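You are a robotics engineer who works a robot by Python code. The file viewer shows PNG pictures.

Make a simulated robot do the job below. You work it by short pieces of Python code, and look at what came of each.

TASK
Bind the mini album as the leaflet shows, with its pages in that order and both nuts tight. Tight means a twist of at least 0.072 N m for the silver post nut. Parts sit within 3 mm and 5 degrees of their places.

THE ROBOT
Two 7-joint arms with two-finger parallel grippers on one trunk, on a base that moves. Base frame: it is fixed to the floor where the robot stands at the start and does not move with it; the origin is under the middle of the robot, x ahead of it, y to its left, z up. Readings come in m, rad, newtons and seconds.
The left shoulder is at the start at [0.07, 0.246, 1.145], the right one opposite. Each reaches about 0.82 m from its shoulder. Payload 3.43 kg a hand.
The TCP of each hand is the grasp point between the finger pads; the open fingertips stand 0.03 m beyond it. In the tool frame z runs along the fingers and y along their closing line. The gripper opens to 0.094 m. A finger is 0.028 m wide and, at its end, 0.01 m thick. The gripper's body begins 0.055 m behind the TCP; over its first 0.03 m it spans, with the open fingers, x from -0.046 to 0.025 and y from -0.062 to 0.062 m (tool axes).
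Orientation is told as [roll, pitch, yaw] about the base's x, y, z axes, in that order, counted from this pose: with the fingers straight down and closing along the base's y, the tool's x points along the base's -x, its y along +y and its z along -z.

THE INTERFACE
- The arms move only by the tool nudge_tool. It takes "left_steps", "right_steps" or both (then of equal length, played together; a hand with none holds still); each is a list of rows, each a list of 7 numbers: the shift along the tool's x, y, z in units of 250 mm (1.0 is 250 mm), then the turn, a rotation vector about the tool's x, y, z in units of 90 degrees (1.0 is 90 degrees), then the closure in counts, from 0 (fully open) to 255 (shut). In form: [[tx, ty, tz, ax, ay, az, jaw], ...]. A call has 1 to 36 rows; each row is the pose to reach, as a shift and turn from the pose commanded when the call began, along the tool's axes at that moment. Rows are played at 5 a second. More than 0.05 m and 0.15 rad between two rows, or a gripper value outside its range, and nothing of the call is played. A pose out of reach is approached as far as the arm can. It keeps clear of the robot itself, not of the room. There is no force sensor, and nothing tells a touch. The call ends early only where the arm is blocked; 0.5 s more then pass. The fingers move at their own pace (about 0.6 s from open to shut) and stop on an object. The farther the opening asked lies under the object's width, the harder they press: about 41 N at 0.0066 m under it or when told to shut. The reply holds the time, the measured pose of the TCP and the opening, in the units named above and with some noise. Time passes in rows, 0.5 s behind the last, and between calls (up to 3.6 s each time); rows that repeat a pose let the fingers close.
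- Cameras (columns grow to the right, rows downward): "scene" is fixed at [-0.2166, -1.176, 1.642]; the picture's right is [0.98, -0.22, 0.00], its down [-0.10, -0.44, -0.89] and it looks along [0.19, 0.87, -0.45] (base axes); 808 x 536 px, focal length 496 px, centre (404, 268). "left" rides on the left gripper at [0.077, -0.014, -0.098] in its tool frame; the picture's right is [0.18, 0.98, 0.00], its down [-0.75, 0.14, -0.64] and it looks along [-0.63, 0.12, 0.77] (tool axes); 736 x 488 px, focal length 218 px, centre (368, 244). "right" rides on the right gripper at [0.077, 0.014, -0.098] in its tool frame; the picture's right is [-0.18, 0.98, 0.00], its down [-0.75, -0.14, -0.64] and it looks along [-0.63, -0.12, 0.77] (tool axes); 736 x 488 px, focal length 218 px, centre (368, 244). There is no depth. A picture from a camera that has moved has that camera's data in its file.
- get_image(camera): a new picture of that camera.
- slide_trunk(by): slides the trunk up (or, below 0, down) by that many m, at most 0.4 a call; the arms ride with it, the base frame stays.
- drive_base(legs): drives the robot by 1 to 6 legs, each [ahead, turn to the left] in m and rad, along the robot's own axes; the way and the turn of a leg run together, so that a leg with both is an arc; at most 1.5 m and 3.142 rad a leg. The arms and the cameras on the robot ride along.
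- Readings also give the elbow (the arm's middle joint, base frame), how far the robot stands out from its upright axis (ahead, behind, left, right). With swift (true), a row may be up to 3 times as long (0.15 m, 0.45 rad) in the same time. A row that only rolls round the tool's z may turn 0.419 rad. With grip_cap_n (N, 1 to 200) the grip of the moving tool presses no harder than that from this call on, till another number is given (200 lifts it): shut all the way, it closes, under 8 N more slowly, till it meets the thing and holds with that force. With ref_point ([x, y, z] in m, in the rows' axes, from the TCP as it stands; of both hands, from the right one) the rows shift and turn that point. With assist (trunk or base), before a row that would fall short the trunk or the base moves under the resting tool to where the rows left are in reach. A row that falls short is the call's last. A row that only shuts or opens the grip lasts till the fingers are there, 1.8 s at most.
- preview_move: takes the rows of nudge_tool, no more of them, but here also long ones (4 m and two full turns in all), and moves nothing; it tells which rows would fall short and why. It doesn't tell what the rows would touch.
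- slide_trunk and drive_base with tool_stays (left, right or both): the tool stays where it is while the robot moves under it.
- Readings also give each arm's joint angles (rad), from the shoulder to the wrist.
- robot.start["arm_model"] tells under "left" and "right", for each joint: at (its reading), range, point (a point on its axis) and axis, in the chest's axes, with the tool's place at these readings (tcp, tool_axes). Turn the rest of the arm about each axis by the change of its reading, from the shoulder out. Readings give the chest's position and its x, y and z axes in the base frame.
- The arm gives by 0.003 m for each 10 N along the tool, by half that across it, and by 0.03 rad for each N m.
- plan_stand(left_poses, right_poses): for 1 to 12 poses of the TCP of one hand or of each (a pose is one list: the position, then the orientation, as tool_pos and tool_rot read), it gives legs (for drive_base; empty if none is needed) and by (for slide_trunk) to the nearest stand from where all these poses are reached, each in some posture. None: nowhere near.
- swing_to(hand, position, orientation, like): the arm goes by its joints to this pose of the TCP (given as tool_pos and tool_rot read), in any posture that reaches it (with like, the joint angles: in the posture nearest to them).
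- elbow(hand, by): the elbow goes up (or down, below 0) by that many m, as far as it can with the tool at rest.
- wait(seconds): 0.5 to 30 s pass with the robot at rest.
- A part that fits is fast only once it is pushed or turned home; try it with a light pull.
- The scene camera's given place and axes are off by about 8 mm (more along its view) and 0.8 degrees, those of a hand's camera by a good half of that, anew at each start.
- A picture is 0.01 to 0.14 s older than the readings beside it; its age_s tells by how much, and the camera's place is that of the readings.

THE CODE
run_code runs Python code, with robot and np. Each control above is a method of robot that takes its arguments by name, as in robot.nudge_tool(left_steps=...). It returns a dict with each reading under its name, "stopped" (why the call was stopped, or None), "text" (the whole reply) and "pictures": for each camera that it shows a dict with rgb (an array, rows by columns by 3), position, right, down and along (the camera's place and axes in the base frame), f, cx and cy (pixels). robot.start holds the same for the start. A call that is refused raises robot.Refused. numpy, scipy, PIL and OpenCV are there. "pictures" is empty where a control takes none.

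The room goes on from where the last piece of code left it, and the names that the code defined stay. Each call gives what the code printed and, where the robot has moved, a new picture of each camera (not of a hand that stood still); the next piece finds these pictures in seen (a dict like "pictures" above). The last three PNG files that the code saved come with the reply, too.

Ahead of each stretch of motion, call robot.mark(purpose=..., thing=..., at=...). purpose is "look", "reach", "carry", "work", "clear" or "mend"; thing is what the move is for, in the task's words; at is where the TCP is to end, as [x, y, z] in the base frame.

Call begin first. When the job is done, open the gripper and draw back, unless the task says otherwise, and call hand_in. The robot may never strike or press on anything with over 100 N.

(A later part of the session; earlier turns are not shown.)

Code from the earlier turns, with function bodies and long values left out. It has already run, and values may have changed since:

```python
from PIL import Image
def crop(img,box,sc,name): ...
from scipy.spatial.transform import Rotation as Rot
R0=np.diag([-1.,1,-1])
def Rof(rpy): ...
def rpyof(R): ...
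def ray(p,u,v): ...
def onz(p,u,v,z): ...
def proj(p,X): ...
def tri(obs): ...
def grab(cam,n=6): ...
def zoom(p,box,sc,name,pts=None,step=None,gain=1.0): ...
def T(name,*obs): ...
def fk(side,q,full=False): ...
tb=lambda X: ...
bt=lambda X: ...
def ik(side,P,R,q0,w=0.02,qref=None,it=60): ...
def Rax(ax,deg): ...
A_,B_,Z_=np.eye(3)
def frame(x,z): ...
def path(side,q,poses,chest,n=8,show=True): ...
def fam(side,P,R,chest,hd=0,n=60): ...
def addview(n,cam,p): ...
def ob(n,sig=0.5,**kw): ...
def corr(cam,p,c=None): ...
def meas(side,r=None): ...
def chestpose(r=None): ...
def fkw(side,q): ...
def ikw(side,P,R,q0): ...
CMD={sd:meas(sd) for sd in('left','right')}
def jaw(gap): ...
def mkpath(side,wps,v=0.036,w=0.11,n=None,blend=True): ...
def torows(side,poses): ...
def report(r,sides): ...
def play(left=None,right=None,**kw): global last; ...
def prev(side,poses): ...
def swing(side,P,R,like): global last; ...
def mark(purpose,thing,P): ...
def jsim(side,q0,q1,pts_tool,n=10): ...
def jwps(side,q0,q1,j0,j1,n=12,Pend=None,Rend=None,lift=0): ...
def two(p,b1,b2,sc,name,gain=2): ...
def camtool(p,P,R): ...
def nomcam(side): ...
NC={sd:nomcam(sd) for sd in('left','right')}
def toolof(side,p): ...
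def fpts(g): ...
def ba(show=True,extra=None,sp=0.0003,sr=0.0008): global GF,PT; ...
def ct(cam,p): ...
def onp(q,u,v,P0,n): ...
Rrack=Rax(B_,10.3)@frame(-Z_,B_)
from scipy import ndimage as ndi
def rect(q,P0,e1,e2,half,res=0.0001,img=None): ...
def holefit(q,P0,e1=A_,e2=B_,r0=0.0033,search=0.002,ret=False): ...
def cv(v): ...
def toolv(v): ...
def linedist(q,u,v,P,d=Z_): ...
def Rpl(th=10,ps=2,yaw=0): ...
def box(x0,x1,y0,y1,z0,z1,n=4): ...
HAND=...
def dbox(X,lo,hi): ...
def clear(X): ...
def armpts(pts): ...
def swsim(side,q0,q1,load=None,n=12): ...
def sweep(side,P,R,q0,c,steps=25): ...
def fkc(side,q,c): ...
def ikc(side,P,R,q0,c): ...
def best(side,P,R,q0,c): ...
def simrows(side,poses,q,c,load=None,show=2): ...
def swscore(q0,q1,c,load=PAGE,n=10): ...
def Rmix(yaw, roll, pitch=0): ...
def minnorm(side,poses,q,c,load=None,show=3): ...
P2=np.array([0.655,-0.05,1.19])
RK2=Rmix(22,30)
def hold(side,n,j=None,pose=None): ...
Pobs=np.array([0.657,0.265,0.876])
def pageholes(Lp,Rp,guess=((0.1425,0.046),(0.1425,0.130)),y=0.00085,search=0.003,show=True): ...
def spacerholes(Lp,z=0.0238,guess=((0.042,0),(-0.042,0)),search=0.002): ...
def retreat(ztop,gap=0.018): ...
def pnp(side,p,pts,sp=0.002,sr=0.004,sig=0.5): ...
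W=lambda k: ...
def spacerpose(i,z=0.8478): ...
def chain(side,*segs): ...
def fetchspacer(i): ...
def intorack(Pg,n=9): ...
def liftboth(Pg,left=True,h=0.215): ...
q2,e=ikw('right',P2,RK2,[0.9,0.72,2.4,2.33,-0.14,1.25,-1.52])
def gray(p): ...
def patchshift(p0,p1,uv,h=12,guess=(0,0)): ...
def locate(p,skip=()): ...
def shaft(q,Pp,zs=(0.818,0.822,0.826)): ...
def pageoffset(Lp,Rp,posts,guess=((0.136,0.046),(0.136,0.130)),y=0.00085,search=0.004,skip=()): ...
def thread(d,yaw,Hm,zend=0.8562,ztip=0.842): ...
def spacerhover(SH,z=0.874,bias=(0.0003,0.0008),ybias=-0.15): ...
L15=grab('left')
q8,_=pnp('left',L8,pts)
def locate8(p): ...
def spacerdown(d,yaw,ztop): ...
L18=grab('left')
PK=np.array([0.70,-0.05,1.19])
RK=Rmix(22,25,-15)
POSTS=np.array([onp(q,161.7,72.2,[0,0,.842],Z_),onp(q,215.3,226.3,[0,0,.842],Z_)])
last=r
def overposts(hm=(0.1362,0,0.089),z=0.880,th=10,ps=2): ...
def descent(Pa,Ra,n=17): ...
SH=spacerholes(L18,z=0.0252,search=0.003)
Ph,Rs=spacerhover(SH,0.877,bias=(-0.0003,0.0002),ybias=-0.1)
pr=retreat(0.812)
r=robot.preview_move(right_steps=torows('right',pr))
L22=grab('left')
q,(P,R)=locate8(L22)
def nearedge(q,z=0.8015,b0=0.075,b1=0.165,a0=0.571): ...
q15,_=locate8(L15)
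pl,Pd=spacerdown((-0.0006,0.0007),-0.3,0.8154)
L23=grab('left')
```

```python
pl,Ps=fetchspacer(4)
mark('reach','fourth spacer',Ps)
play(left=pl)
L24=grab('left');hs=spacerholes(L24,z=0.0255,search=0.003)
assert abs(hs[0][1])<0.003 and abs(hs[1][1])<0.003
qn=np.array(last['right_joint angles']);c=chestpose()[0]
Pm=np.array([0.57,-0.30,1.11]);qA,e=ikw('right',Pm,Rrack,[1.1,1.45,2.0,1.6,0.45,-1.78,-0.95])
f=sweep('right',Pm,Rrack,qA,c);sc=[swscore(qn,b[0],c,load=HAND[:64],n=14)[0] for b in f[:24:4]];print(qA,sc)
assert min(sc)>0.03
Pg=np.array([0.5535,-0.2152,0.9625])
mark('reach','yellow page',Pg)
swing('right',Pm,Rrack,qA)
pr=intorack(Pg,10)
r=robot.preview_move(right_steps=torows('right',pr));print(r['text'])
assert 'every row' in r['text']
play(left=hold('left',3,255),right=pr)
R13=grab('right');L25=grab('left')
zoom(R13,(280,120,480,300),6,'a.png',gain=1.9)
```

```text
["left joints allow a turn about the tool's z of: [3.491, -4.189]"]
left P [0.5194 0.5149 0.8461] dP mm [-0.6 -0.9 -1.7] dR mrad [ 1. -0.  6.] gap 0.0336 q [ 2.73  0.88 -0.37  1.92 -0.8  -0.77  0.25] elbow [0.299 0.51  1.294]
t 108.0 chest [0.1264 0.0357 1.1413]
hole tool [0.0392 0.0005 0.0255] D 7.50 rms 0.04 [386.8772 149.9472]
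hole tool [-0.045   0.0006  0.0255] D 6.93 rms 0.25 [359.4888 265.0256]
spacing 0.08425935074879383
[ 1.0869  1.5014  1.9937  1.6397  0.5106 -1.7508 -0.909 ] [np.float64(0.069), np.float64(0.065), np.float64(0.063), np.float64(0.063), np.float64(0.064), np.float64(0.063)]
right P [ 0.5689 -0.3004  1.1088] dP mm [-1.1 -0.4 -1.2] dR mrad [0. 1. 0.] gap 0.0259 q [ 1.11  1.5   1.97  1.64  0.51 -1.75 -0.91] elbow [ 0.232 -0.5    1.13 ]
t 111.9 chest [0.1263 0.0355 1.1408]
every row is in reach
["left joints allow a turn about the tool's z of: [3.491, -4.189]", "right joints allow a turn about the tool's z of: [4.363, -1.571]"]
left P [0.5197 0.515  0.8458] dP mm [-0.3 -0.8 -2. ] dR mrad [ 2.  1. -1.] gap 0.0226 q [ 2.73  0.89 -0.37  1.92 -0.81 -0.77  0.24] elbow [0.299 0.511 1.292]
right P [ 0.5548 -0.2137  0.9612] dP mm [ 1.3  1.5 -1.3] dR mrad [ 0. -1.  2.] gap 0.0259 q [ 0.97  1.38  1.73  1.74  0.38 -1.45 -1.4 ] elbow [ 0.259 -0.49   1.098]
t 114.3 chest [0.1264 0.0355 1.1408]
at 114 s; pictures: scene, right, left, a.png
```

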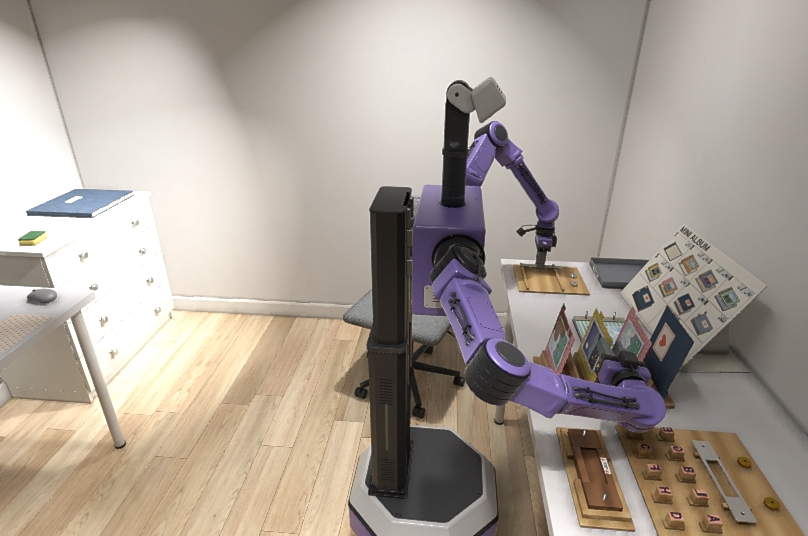

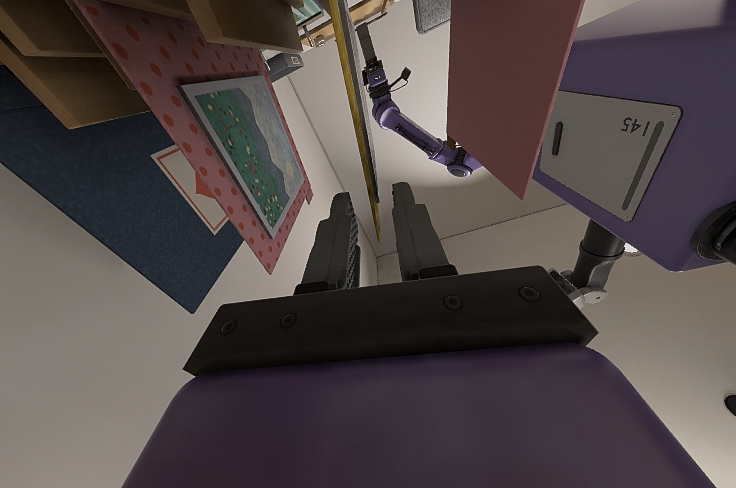

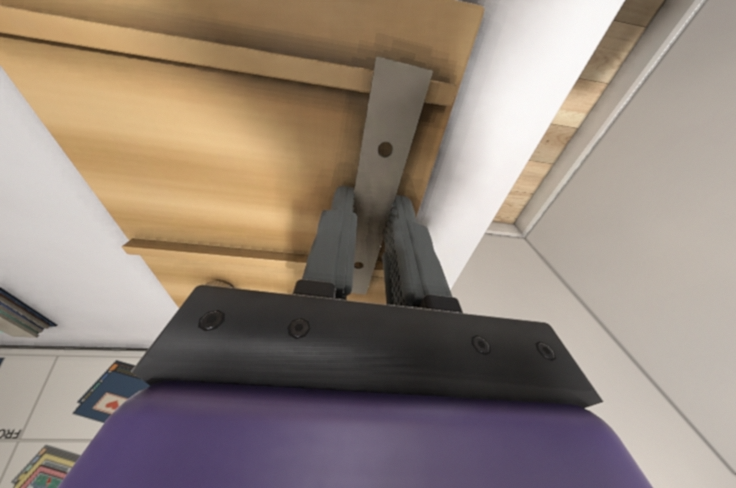

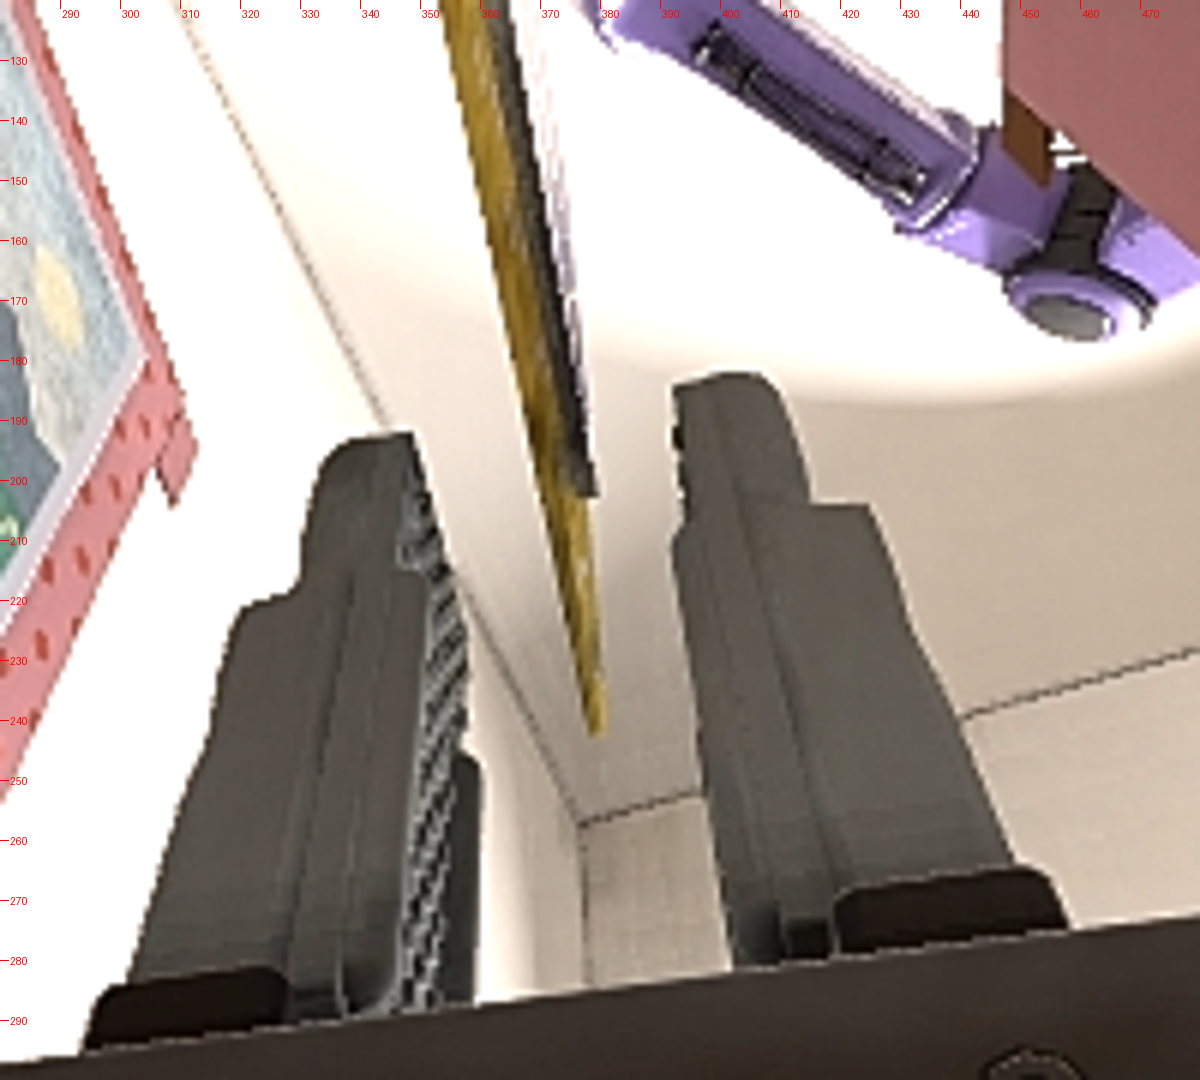

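```python
Pg=Pg+[-0.0008,0,0];sv=CMD['right']
pr=chain('right',([(Pg,None,255)],1),('hold',1,255),([(Pg-Rrack[:,0]*0.218,None,None)],12))
Ps=CMD['left'][0];pl=mkpath('left',[(Ps+[0,0,0.033],None,None),(Ps+[0.03,-0.025,0.043],None,None),(Pobs,R0,None)],n=14)
mark('carry','yellow page',[0.563,0.0275,0.856])
play(left=pl,right=pr)
L26=grab('left')
two(L26,(145,40,250,105),(185,190,270,260),7.5,'a.png',gain=1.3)
c=chestpose()[0]
for q0,Pt,Rt_ in[([2.11,1.2,0.99,1.57,0.65,-1.52,-1.02],P2,RK2),([1.28,1.53,1.96,1.92,0.39,-1.42,-0.88],P2,RK2),([1.44,0.89,1.94,1.08,0.3,-1.72,-0.66],PK,RK),
   ([1.09,0.86,2.22,2.33,-0.1,1.2,-1.33],[0.53,-0.30,1.09],Rrack),([1.1,0.84,2.21,2.32,-0.11,1.21,-1.34],[0.69,-0.295,1.135],Rrack),([2.43,1.19,1.22,2.46,1.46,1.99,-2.56],[0.598,-0.29,1.0],Rrack),(last['right_joint angles'],P2,RK2)]:
    print(np.round(ikc('right',Pt,Rt_,q0,c)[0],2))
```

```text
["left joints allow a turn about the tool's z of: [4.189, -3.142]", "right joints allow a turn about the tool's z of: [3.84, -2.269]"]
left P [0.656  0.2631 0.8742] dP mm [-1.  -1.9 -1.8] dR mrad [-0. -3. -1.] gap 0.0226 q [ 2.26  0.32  0.29  1.68 -0.44 -0.85  0.71] elbow [0.432 0.358 1.297]
right P [ 0.5911 -0.2136  1.178 ] dP mm [-0.5  1.6  1. ] dR mrad [-2.  0. -0.] gap 0.0007 q [ 1.38  1.38  1.9   1.75  0.35 -1.45 -0.83] elbow [ 0.27  -0.492  1.132]
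t 117.6 chest [0.1266 0.0355 1.1418]
[ 1.82  0.98  1.49  2.33 -0.11  1.1  -0.82]
[ 1.63  0.98  1.68  2.33 -0.11  1.13 -0.94]
[ 1.19  0.35  2.13  1.08  0.77 -0.3  -1.63]
[ 0.77  1.65  2.18  1.78  0.58 -1.74 -1.05]
[ 1.21  1.01  2.16  1.07  0.34 -1.96 -0.61]
[ 2.43  1.19  1.22  2.46  1.45  0.6  -2.56]
[ 1.81  0.98  1.5   2.33 -0.11  1.1  -0.82]
at 118 s; pictures: scene, right, left, a.png
```

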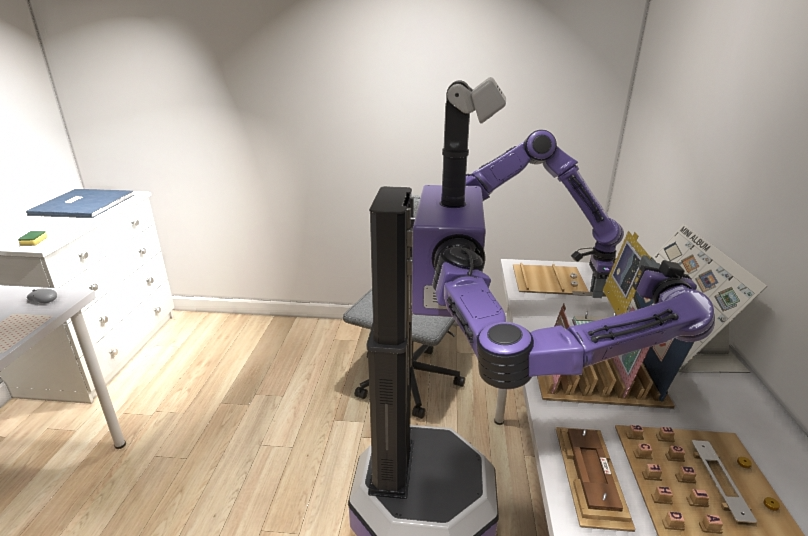

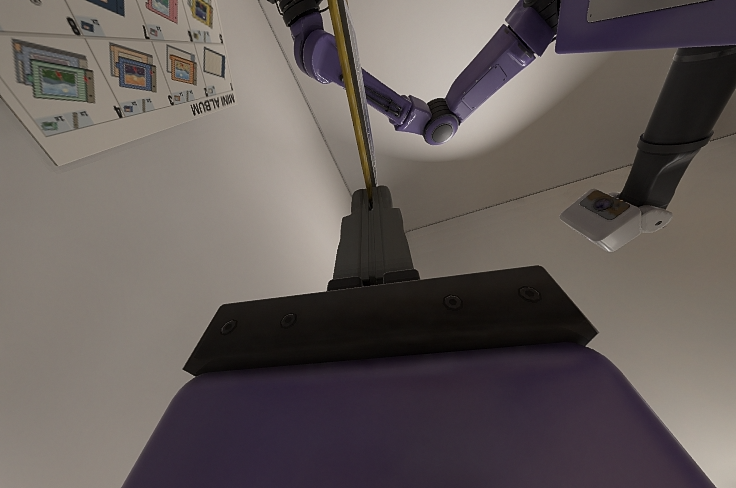

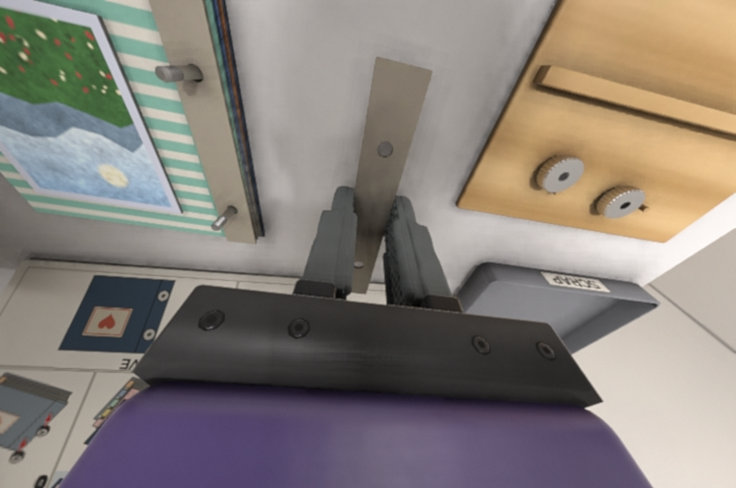

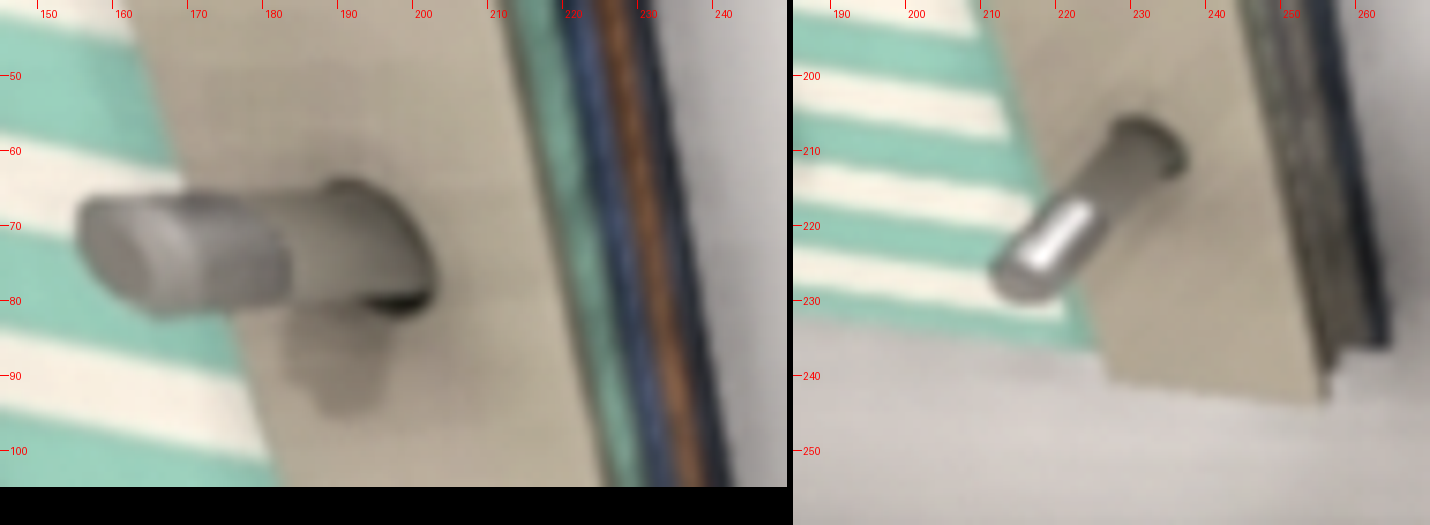

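```python
q,_=locate(L26,skip=(7,))
POSTS=np.array([onp(q,160.5,74.5,[0,0,.842],Z_),onp(q,215.5,227.4,[0,0,.842],Z_)]);print(POSTS,shaft(q,POSTS[0],(0.826,0.83,0.836)),shaft(q,POSTS[1],(0.826,0.83,0.836)))
def bringpage(Pa,Ra):
    global last
    qn=np.array(last['right_joint angles']);c=chestpose()[0]
    f=sweep('right',P2,RK2,q2,c);sc=[swscore(qn,b[0],c,n=12)[0] for b in f[:24:4]];print(sc)
    assert min(sc)>0.015
    swing('right',P2,RK2,q2)
    dz=1.015-tb(last['right_elbow'])[2]
    if dz<-0.04:
        r=robot.elbow(hand='right',by=float(dz));last=r;report(r,['right'])
    pp=descent(Pa,Ra,16)
    r=robot.preview_move(right_steps=torows('right',pp));print(r['text'])
    assert 'every row' in r['text'] and tb(last['right_elbow'])[2]<1.06
    play(right=pp)
Pa,Ra=overposts(hm=(0.136,0,0.088));print(Pa)
bringpage(Pa,Ra)
L27=grab('left');R14=grab('right')
d,yaw,Hm,q=pageoffset(L27,R14,POSTS,skip=(7,));print(d,yaw,Hm)
two(L27,(110,35,235,100),(180,190,270,270),7,'a.png',gain=1.3)
print(shaft(q,POSTS[0],(0.825,0.828)),shaft(q,POSTS[1],(0.825,0.828)))
```

```text
8 features pnp [ 0.5  0.4 -0.5 -0.8  0.1 -0.9] res [0.1 0.1 0.2 0.2 0.1 0.1 0.3 0.2]
[[0.6056 0.1611 0.842 ]
 [0.6894 0.1636 0.842 ]] (array([-0.97, -0.24,  0.  ]), [[-2.8, 2.9], [-2.8, 2.9], [-3.0, 2.9]]) (array([-0.63, -0.78,  0.  ]), [[-2.9, 2.6], [-2.7, 1.6], [-2.9, 2.9]])
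[0.5638 0.0262 0.88  ]
[np.float64(0.035), np.float64(0.035), np.float64(0.036), np.float64(0.036), np.float64(0.037), np.float64(0.037)]
right P [ 0.6546 -0.0498  1.1896] dP mm [-0.4  0.2 -0.4] dR mrad [-3.  1. -3.] gap 0.0007 q [ 2.09  0.95  1.24  2.33 -0.11  1.07 -0.65] elbow [ 0.359 -0.431  1.223]
t 120.9 chest [0.1263 0.0369 1.1388]
right P [ 0.6543 -0.0504  1.1896] dP mm [-0.7 -0.4 -0.4] dR mrad [1. 3. 1.] gap 0.0007 q [ 0.93  0.74  2.37  2.33 -0.13  1.24 -1.5 ] elbow [ 0.386 -0.399  1.024]
t 123.0 chest [0.1257 0.0356 1.141 ]
every row is in reach
["right joints allow a turn about the tool's z of: [3.665, -2.269]"]
right P [0.5625 0.028  0.8781] dP mm [-1.3  1.7 -1.9] dR mrad [-2.  5.  2.] gap 0.0007 q [ 0.8   0.43  1.4   2.   -1.46  2.   -0.72] elbow [ 0.387 -0.308  0.947]
t 126.6 chest [0.1255 0.0355 1.1429]
8 features pnp [-0.   0.4 -0.4 -1.8  0.4 -1.2] res [0.1 0.1 0.2 0.2 0.2 0.1 0.4 0.3]
hole [0.6046 0.1638 0.8548] tool [0.1367 0.0008 0.0461] D 7.33 rms 0.06 px [143.0326  75.0257]
hole [0.6885 0.1662 0.8514] tool [0.1366 0.0009 0.1302] D 7.01 rms 0.19 px [211.8024 235.9809]
scale 0.9978 raw offset mm [[1.0, -2.7, -12.8], [0.9, -2.6, -9.4]] scaled [[1.0, -2.8, -13.1], [1.1, -2.8, -9.7]]
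[ 0.001  -0.0028 -0.0113] 0.04258338628339155 [[0.6045 0.1639 0.855 ]
 [0.6884 0.1663 0.8516]]
(array([-0.97, -0.24,  0.  ]), [[-3.3, 2.9], [-3.2, 2.9]]) (array([-0.63, -0.78,  0.  ]), [[-3.4, 1.6], [-1.5, 1.6]])
at 127 s; pictures: scene, right, a.png
```

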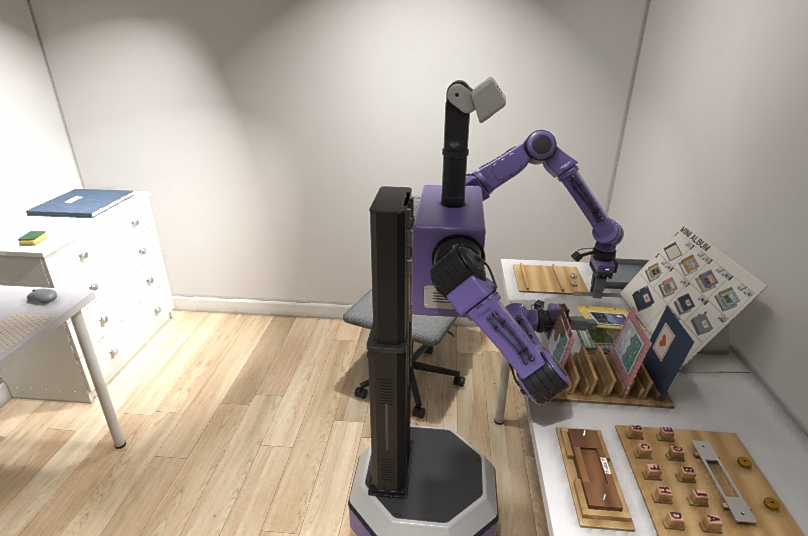

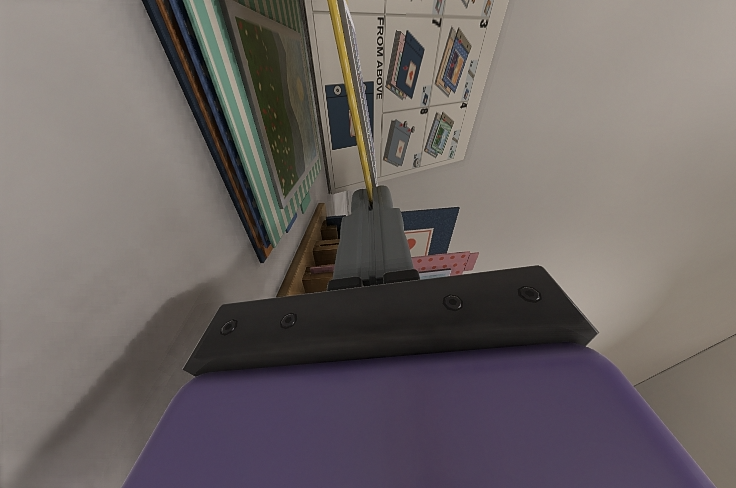

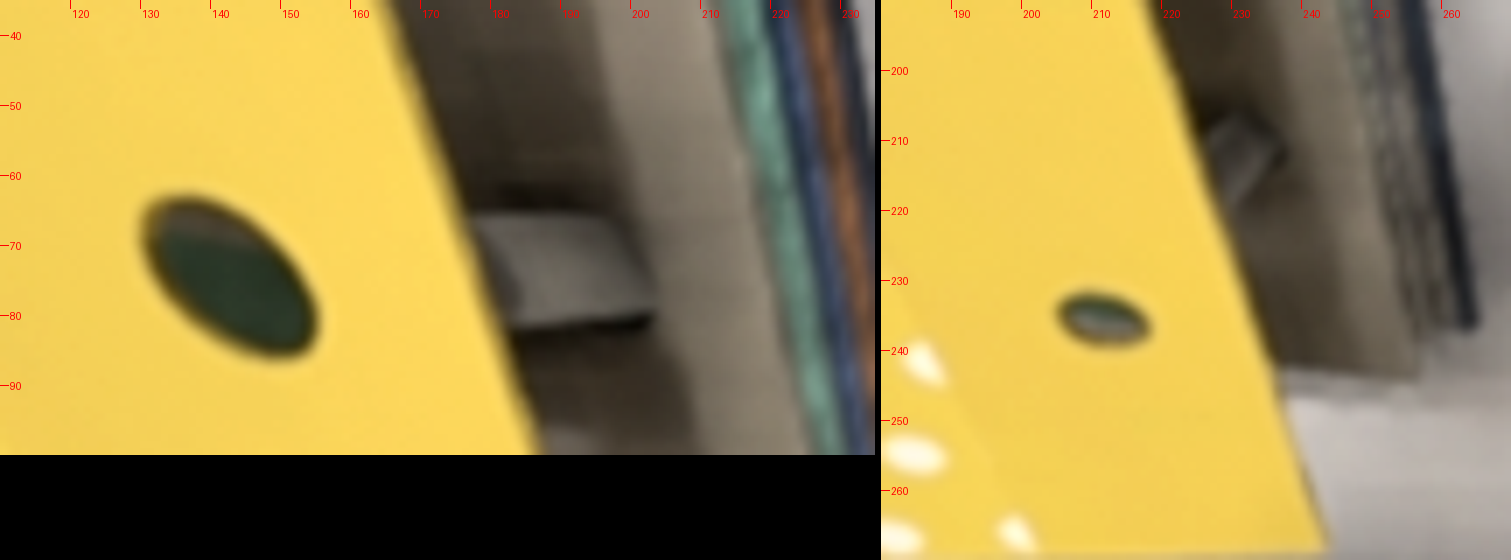

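```python
play(right=thread(np.array([0.0011,-0.0027]),0,Hm,zend=0.857))
L28=grab('left')
two(L28,(145,40,250,105),(185,190,270,260),7.5,'a.png',gain=1.1)
```

```text
["right joints allow a turn about the tool's z of: [3.665, -3.142]"]
right P [0.5631 0.0238 0.8612] dP mm [-1.8  0.2  4.2] dR mrad [37. -9.  2.] gap 0.0013 q [ 0.8   0.43  1.36  1.94 -1.48  1.98 -0.62] elbow [ 0.383 -0.309  0.944]
t 128.7 chest [0.1244 0.0345 1.1417]
at 129 s; pictures: scene, right, a.png
```

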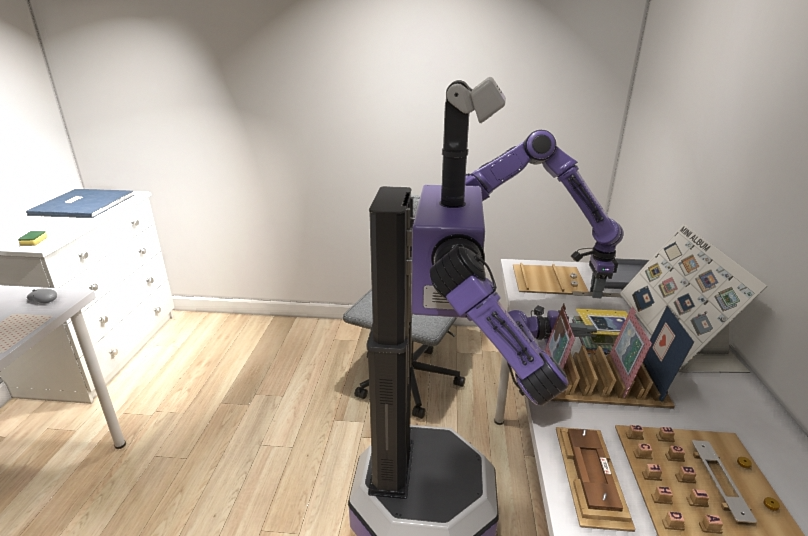

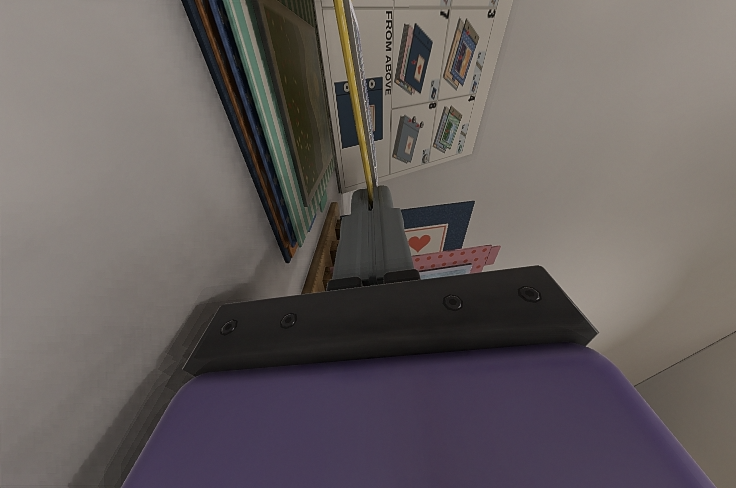

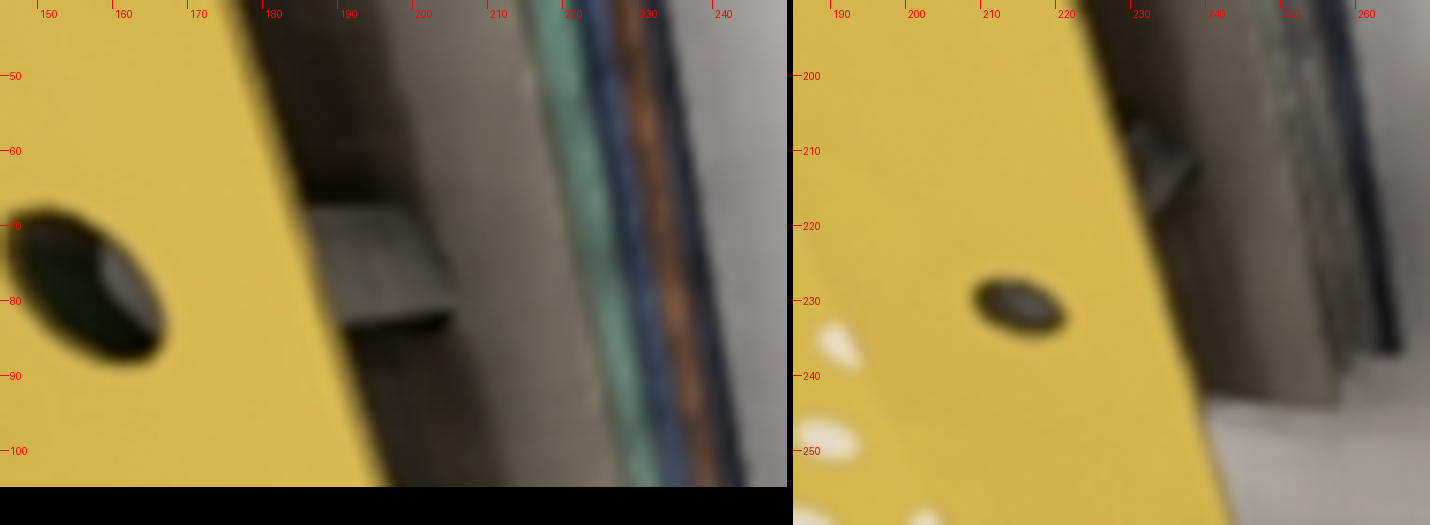

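```python
R15=grab('right');P,R=toolof('right',R15);print(P,Rot.from_matrix(R@CMD['right'][1].T).as_rotvec(),toolof('right',R14))
q,(Pl,Rl)=locate(L28,skip=(7,));print(Pl)
print('post px',[proj(q,X) for X in POSTS],shaft(q,POSTS[0],(0.821,0.824)))
for zt in(0.8437,0.845,0.8465):
    for uv in[(156.3,78.2),(215.3,231)]:
        C,r_,e=holefit(q,onp(q,*uv,[0,0,zt],Z_),R[:,0],R[:,2],r0=0.0037);print(zt,C,round(r_*2000,2),round(e*1000,2),proj(q,C))
two(L28,(135,55,185,100),(195,210,240,250),15,'a.png',gain=2.2)
qt=corr('right',NC['right']);zoom(R15,(310,0,400,220),5,'b.png',gain=1.8,pts=[proj(qt,[x,-0.00085,0.0125]) for x in(0.02,0.04,0.06,0.08,0.1,0.11)])
zoom(R14,(310,0,400,220),5,'c.png',gain=1.8,pts=[proj(qt,[x,-0.00085,0.0125]) for x in(0.02,0.04,0.06,0.08,0.1,0.11)])
```

```text
[0.5654 0.0236 0.8612] [ 0.0367 -0.0117  0.0039] (array([0.5633, 0.0279, 0.8799]), array([[-0.0355,  0.0349,  0.9988],
       [ 0.9838,  0.1771,  0.0288],
       [-0.1759,  0.9836, -0.0407]]))
8 features pnp [-0.  -1.2  0.   0.4  0.1  0.4] res [0.1 0.1 0.2 0.1 0.2 0.1 0.8 0.2]
[0.6545 0.2643 0.8746]
post px [array([163.5582,  76.6006]), array([217.3293, 228.0275])] (array([-0.97, -0.25,  0.  ]), [[-3.5, 2.7], [-3.4, 2.7]])
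0.8437 [0.6066 0.159  0.8437] 7.38 0.07 [156.3857  78.5388]
0.8437 [0.6909 0.1628 0.8437] 6.87 0.18 [215.3139 231.0706]
0.845 [0.6063 0.16   0.845 ] 7.29 0.06 [156.3656  78.5158]
0.845 [0.6897 0.1637 0.845 ] 6.8 0.18 [215.3144 231.0547]
0.8465 [0.606  0.1611 0.8465] 7.21 0.06 [156.395   78.5369]
0.8465 [0.6884 0.1648 0.8465] 6.71 0.17 [215.2921 231.0581]
at 129 s; pictures: a.png, b.png, c.png
```

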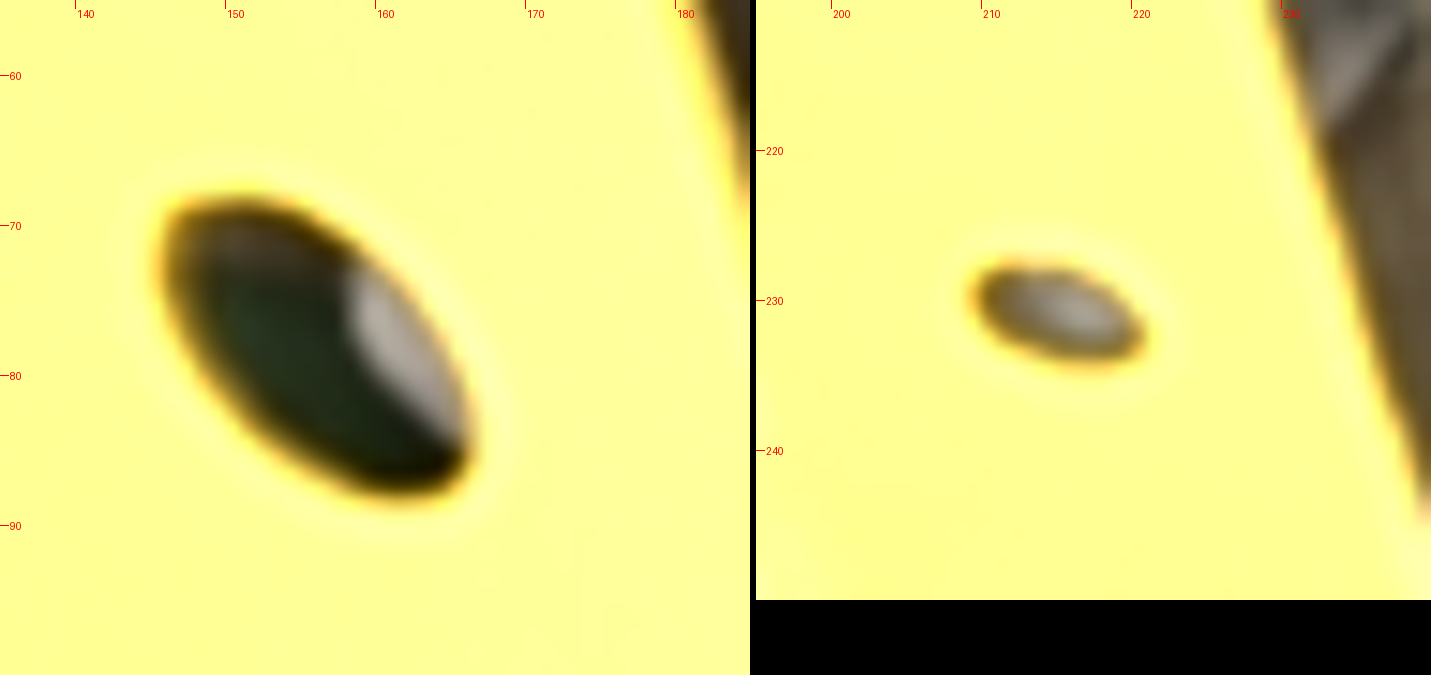

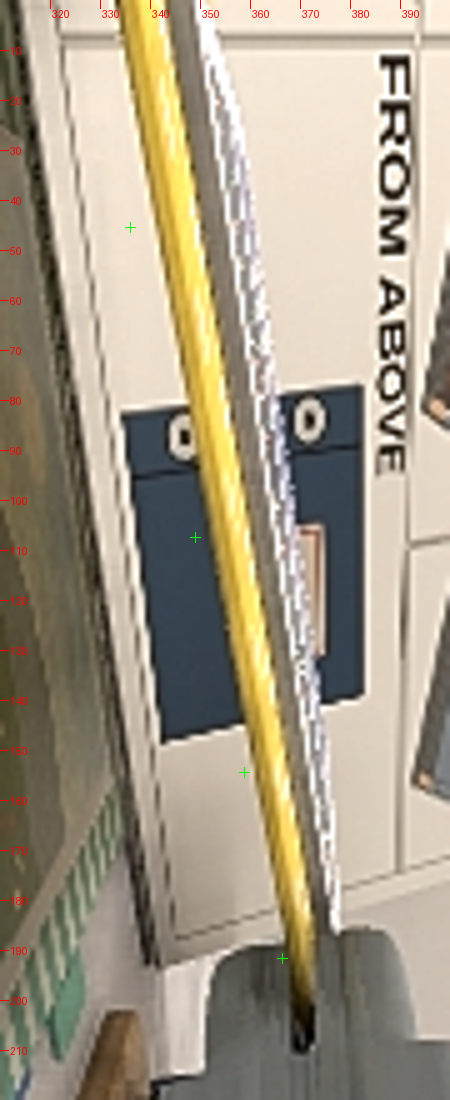

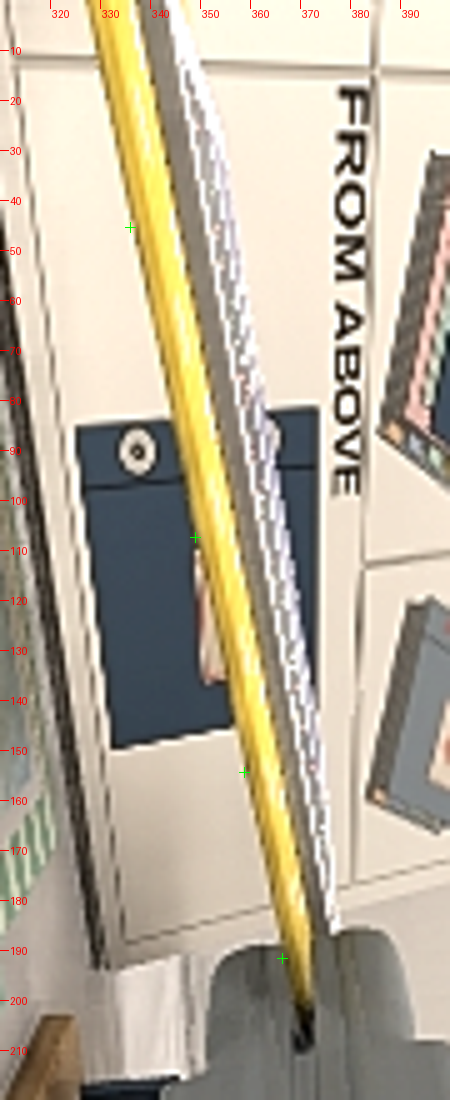

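```python
P,R=CMD['right']
P1=P+[-0.0005,0.0005,0];P1[2]=0.8745
mark('mend','yellow page',[P1[0],P1[1],0.857])
play(right=mkpath('right',[(P+[0,0,0.014],None,None),(P1,None,None)],n=4))
L29=grab('left');R16=grab('right')
d,yaw,Hm,q=pageoffset(L29,R16,POSTS,skip=(7,));print(d,yaw,Hm)
print('post px',[proj(q,X) for X in POSTS],shaft(q,POSTS[0],(0.821,0.824)))
two(L29,(130,55,215,100),(195,200,245,250),11,'a.png',gain=1.8)
```

```text
["right joints allow a turn about the tool's z of: [3.665, -2.269]"]
right P [0.5638 0.0236 0.8732] dP mm [-0.6 -0.5 -1.3] dR mrad [-2.  5.  2.] gap 0.0008 q [ 0.79  0.44  1.4   1.99 -1.46  1.98 -0.7 ] elbow [ 0.383 -0.309  0.945]
t 129.9 chest [0.1267 0.0363 1.1414]
8 features pnp [ 0.5 -0.3  0.3 -0.9 -2.9 -1.1] res [0.1 0.  0.2 0.2 0.1 0.  0.4 0.3]
hole [0.6055 0.1591 0.8503] tool [0.1358 0.0009 0.0462] D 7.26 rms 0.07 px [140.6852  74.4818]
hole [0.6891 0.1616 0.8468] tool [0.1359 0.0009 0.1299] D 6.88 rms 0.20 px [208.711  230.9907]
scale 1.0019 raw offset mm [[0.0, 2.1, -8.3], [0.3, 2.0, -4.8]] scaled [[-0.0, 2.2, -8.0], [0.1, 2.1, -4.6]]
[ 0.      0.0021 -0.0064] -0.07371510792317848 [[0.6056 0.159  0.8501]
 [0.6893 0.1615 0.8466]]
post px [array([160.8651,  74.6589]), array([215.7846, 227.512 ])] (array([-0.97, -0.24,  0.  ]), [[-3.2, 2.9], [-3.1, 2.9]])
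at 130 s; pictures: scene, right, a.png
```

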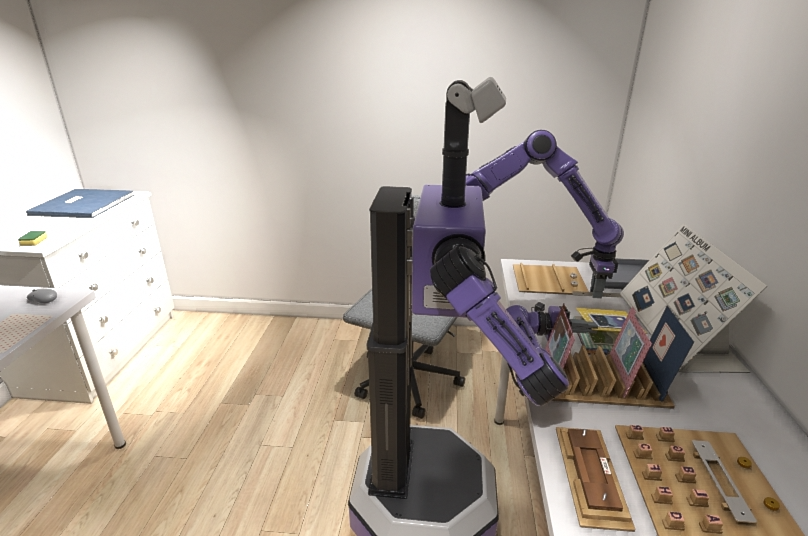

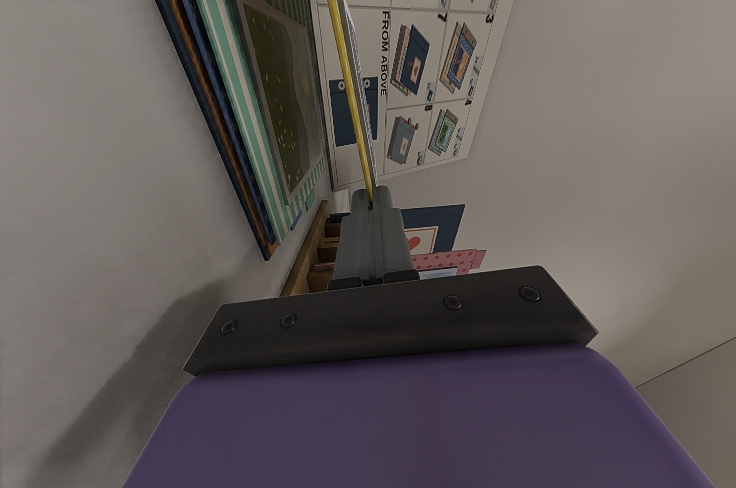

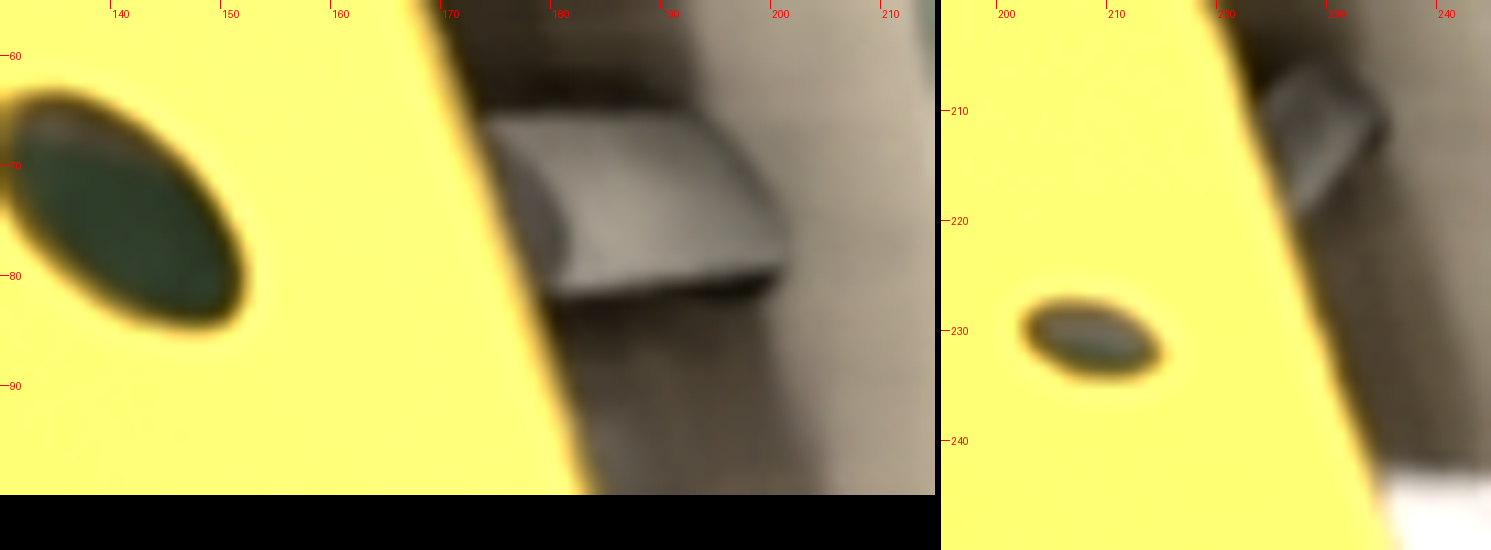

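```python
POSTS=np.array([onp(q,158.9,74.7,[0,0,.842],Z_),onp(q,213.8,227.6,[0,0,.842],Z_)]);print(POSTS,(POSTS-Hm)*1000)
P,R=CMD['right']
play(right=mkpath('right',[(P+[0,0.0011,-0.0018],None,None)],n=2))
L30=grab('left');R17=grab('right')
d,yaw,Hm,q=pageoffset(L30,R17,POSTS,skip=(7,));print(d,yaw,Hm)
print('post px',[proj(q,X) for X in POSTS])
two(L30,(130,55,215,100),(195,200,245,250),11,'a.png',gain=1.8)
```

```text
[[0.6057 0.1603 0.842 ]
 [0.6897 0.1622 0.842 ]] [[ 0.1657  1.3423 -8.0989]
 [ 0.4447  0.7329 -4.6339]]
["right joints allow a turn about the tool's z of: [3.665, -2.269]"]
right P [0.5648 0.0247 0.8729] dP mm [ 0.4 -0.4  0.2] dR mrad [-0. -3.  2.] gap 0.0008 q [ 0.79  0.44  1.4   1.98 -1.47  1.99 -0.7 ] elbow [ 0.386 -0.309  0.941]
t 130.5 chest [0.1268 0.0364 1.1414]
8 features pnp [ 0.4 -0.4  0.4 -1.5 -2.6 -0.7] res [0.1 0.1 0.2 0.2 0.2 0.1 0.5 0.2]
hole [0.6057 0.1593 0.8489] tool [0.1346 0.0009 0.0452] D 7.29 rms 0.07 px [143.4696  75.0333]
hole [0.6896 0.1618 0.8461] tool [0.1347 0.0009 0.1292] D 6.87 rms 0.22 px [209.5282 231.2526]
scale 1.0005 raw offset mm [[0.0, 1.0, -6.9], [0.1, 0.5, -4.1]] scaled [[-0.0, 1.1, -6.8], [0.1, 0.5, -4.1]]
[ 0.      0.0008 -0.0055] -0.38476280893805803 [[0.6057 0.1592 0.8489]
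 [0.6897 0.1618 0.8461]]
post px [array([158.4156,  74.7326]), array([213.6263, 227.8481])]
at 130 s; pictures: scene, a.png
```

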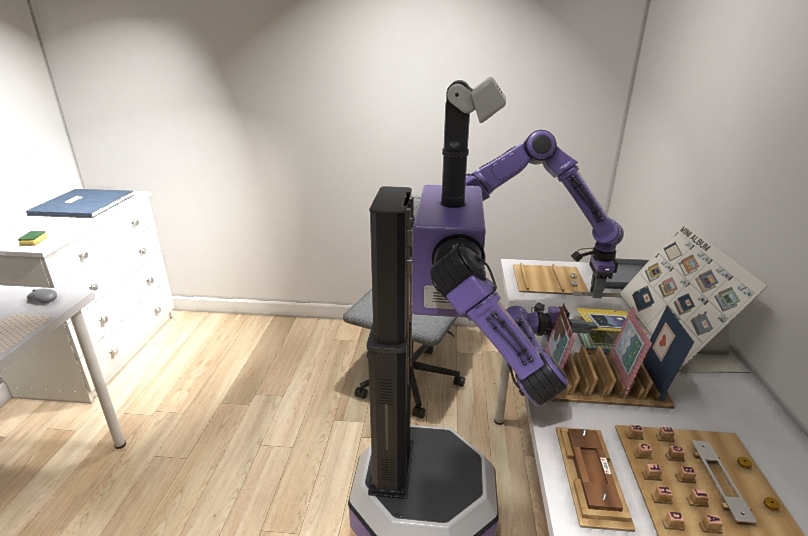

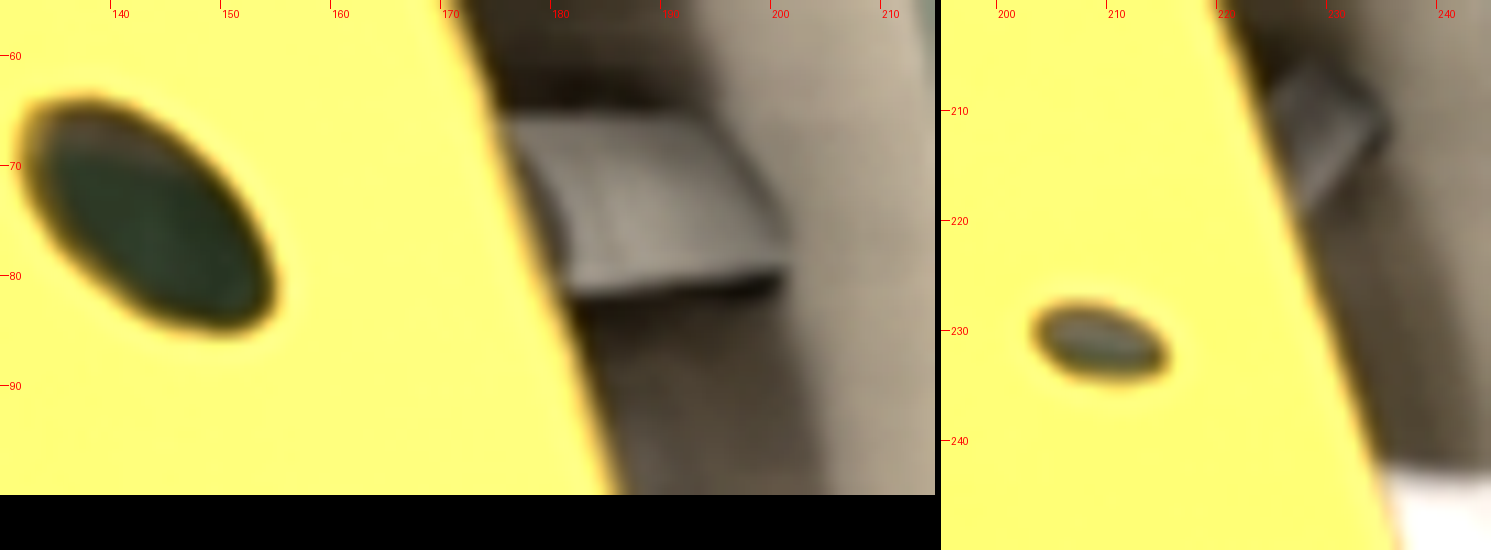

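```python
Image.fromarray(L30['rgb']).crop((0,0,300,300)).resize((1200,1200),Image.BICUBIC).save('a.png')
# right camera motion against the album and leaflet, relative to the green page's hover still
def rtrack(p0,p1,LMr):
    q0=ct('right',p0);q1=ct('right',p1);pts=[]
    for uv,P0,n in LMr:
        X=onp(q0,*uv,P0,n);u,sc=patchshift(p0,p1,uv,h=9,guess=proj(q1,X)-uv)
        if sc>0.8:pts.append((X,u,0.25))
    print(len(pts),end=' ');return pnp('right',p1,pts,sp=0.002,sr=0.004)[1]
nl=np.array([0.827,0,-0.563]);Pl_=[0.755,0.35,0.803]
LMr=[((268,258),[0,0,0.803],Z_),((262,240),[0,0,0.812],Z_),((272,210),[0,0,0.818],Z_),((225,60),[0,0,0.818],Z_),((235,120),[0,0,0.818],Z_),((290,165),[0,0,0.818],Z_),((270,60),[0,0,0.818],Z_),((402,60),Pl_,nl),((455,62),Pl_,nl),((402,135),Pl_,nl),((443,125),Pl_,nl),((468,155),Pl_,nl),((462,205),[0.73,0,0],A_),((484,250),[0.643,0,0],A_),((286,294),[0,0,0.806],Z_)]
P0,R0_=toolof('right',R16)
for nm,p in(('R17',R17),('R14',R14),('R15',R15)):
    P,R=rtrack(R16,p,LMr);print(nm,np.round((P-P0)*1000,2),np.round(Rot.from_matrix(R@R0_.T).as_rotvec()*1000,1),'holes',[np.round((P+R@h-P0-R0_@h)*1000,2) for h in(np.array([0.136,0,0.046]),np.array([0.136,0,0.13]))])
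```

```text
15 pnp [ 1.5  1.4 -0.9 -1.7 -2.6 -0.9] res [0.5 0.5 1.3 1.8 0.9 0.3 0.2 0.1 0.9 0.3 0.2 0.2 0.3 0.3 0.4]
R17 [-0.88  0.8  -0.5 ] [-0.5 -5.8 -2.9] holes [array([-0.34,  0.67, -0.33]), array([-0.32,  0.42,  0.15])]
14 pnp [ 1.1  1.4 -1.5  4.  -2.4  0. ] res [0.5 0.3 0.2 7.2 4.2 0.6 0.7 0.4 0.2 0.4 0.4 0.5 1.1 1.3]
R14 [-2.72  4.16  5.72] [0.9 1.2 2.6] holes [array([-3.11,  4.29,  5.79]), array([-3.12,  4.52,  5.69])]
13 pnp [ 1.4  2.3  0.2  5.6  2.6 -5.6] res [2.3 0.4 1.4 0.1 1.6 6.1 0.2 0.4 0.3 0.5 0.5 0.6 6. ]
R15 [  0.19  -1.67 -12.23] [ 32.6 -16.7   5.1] holes [array([-0.12, -0.7 , -7.13]), array([-0.09, -0.18, -5.64])]
at 130 s; pictures: a.png
```

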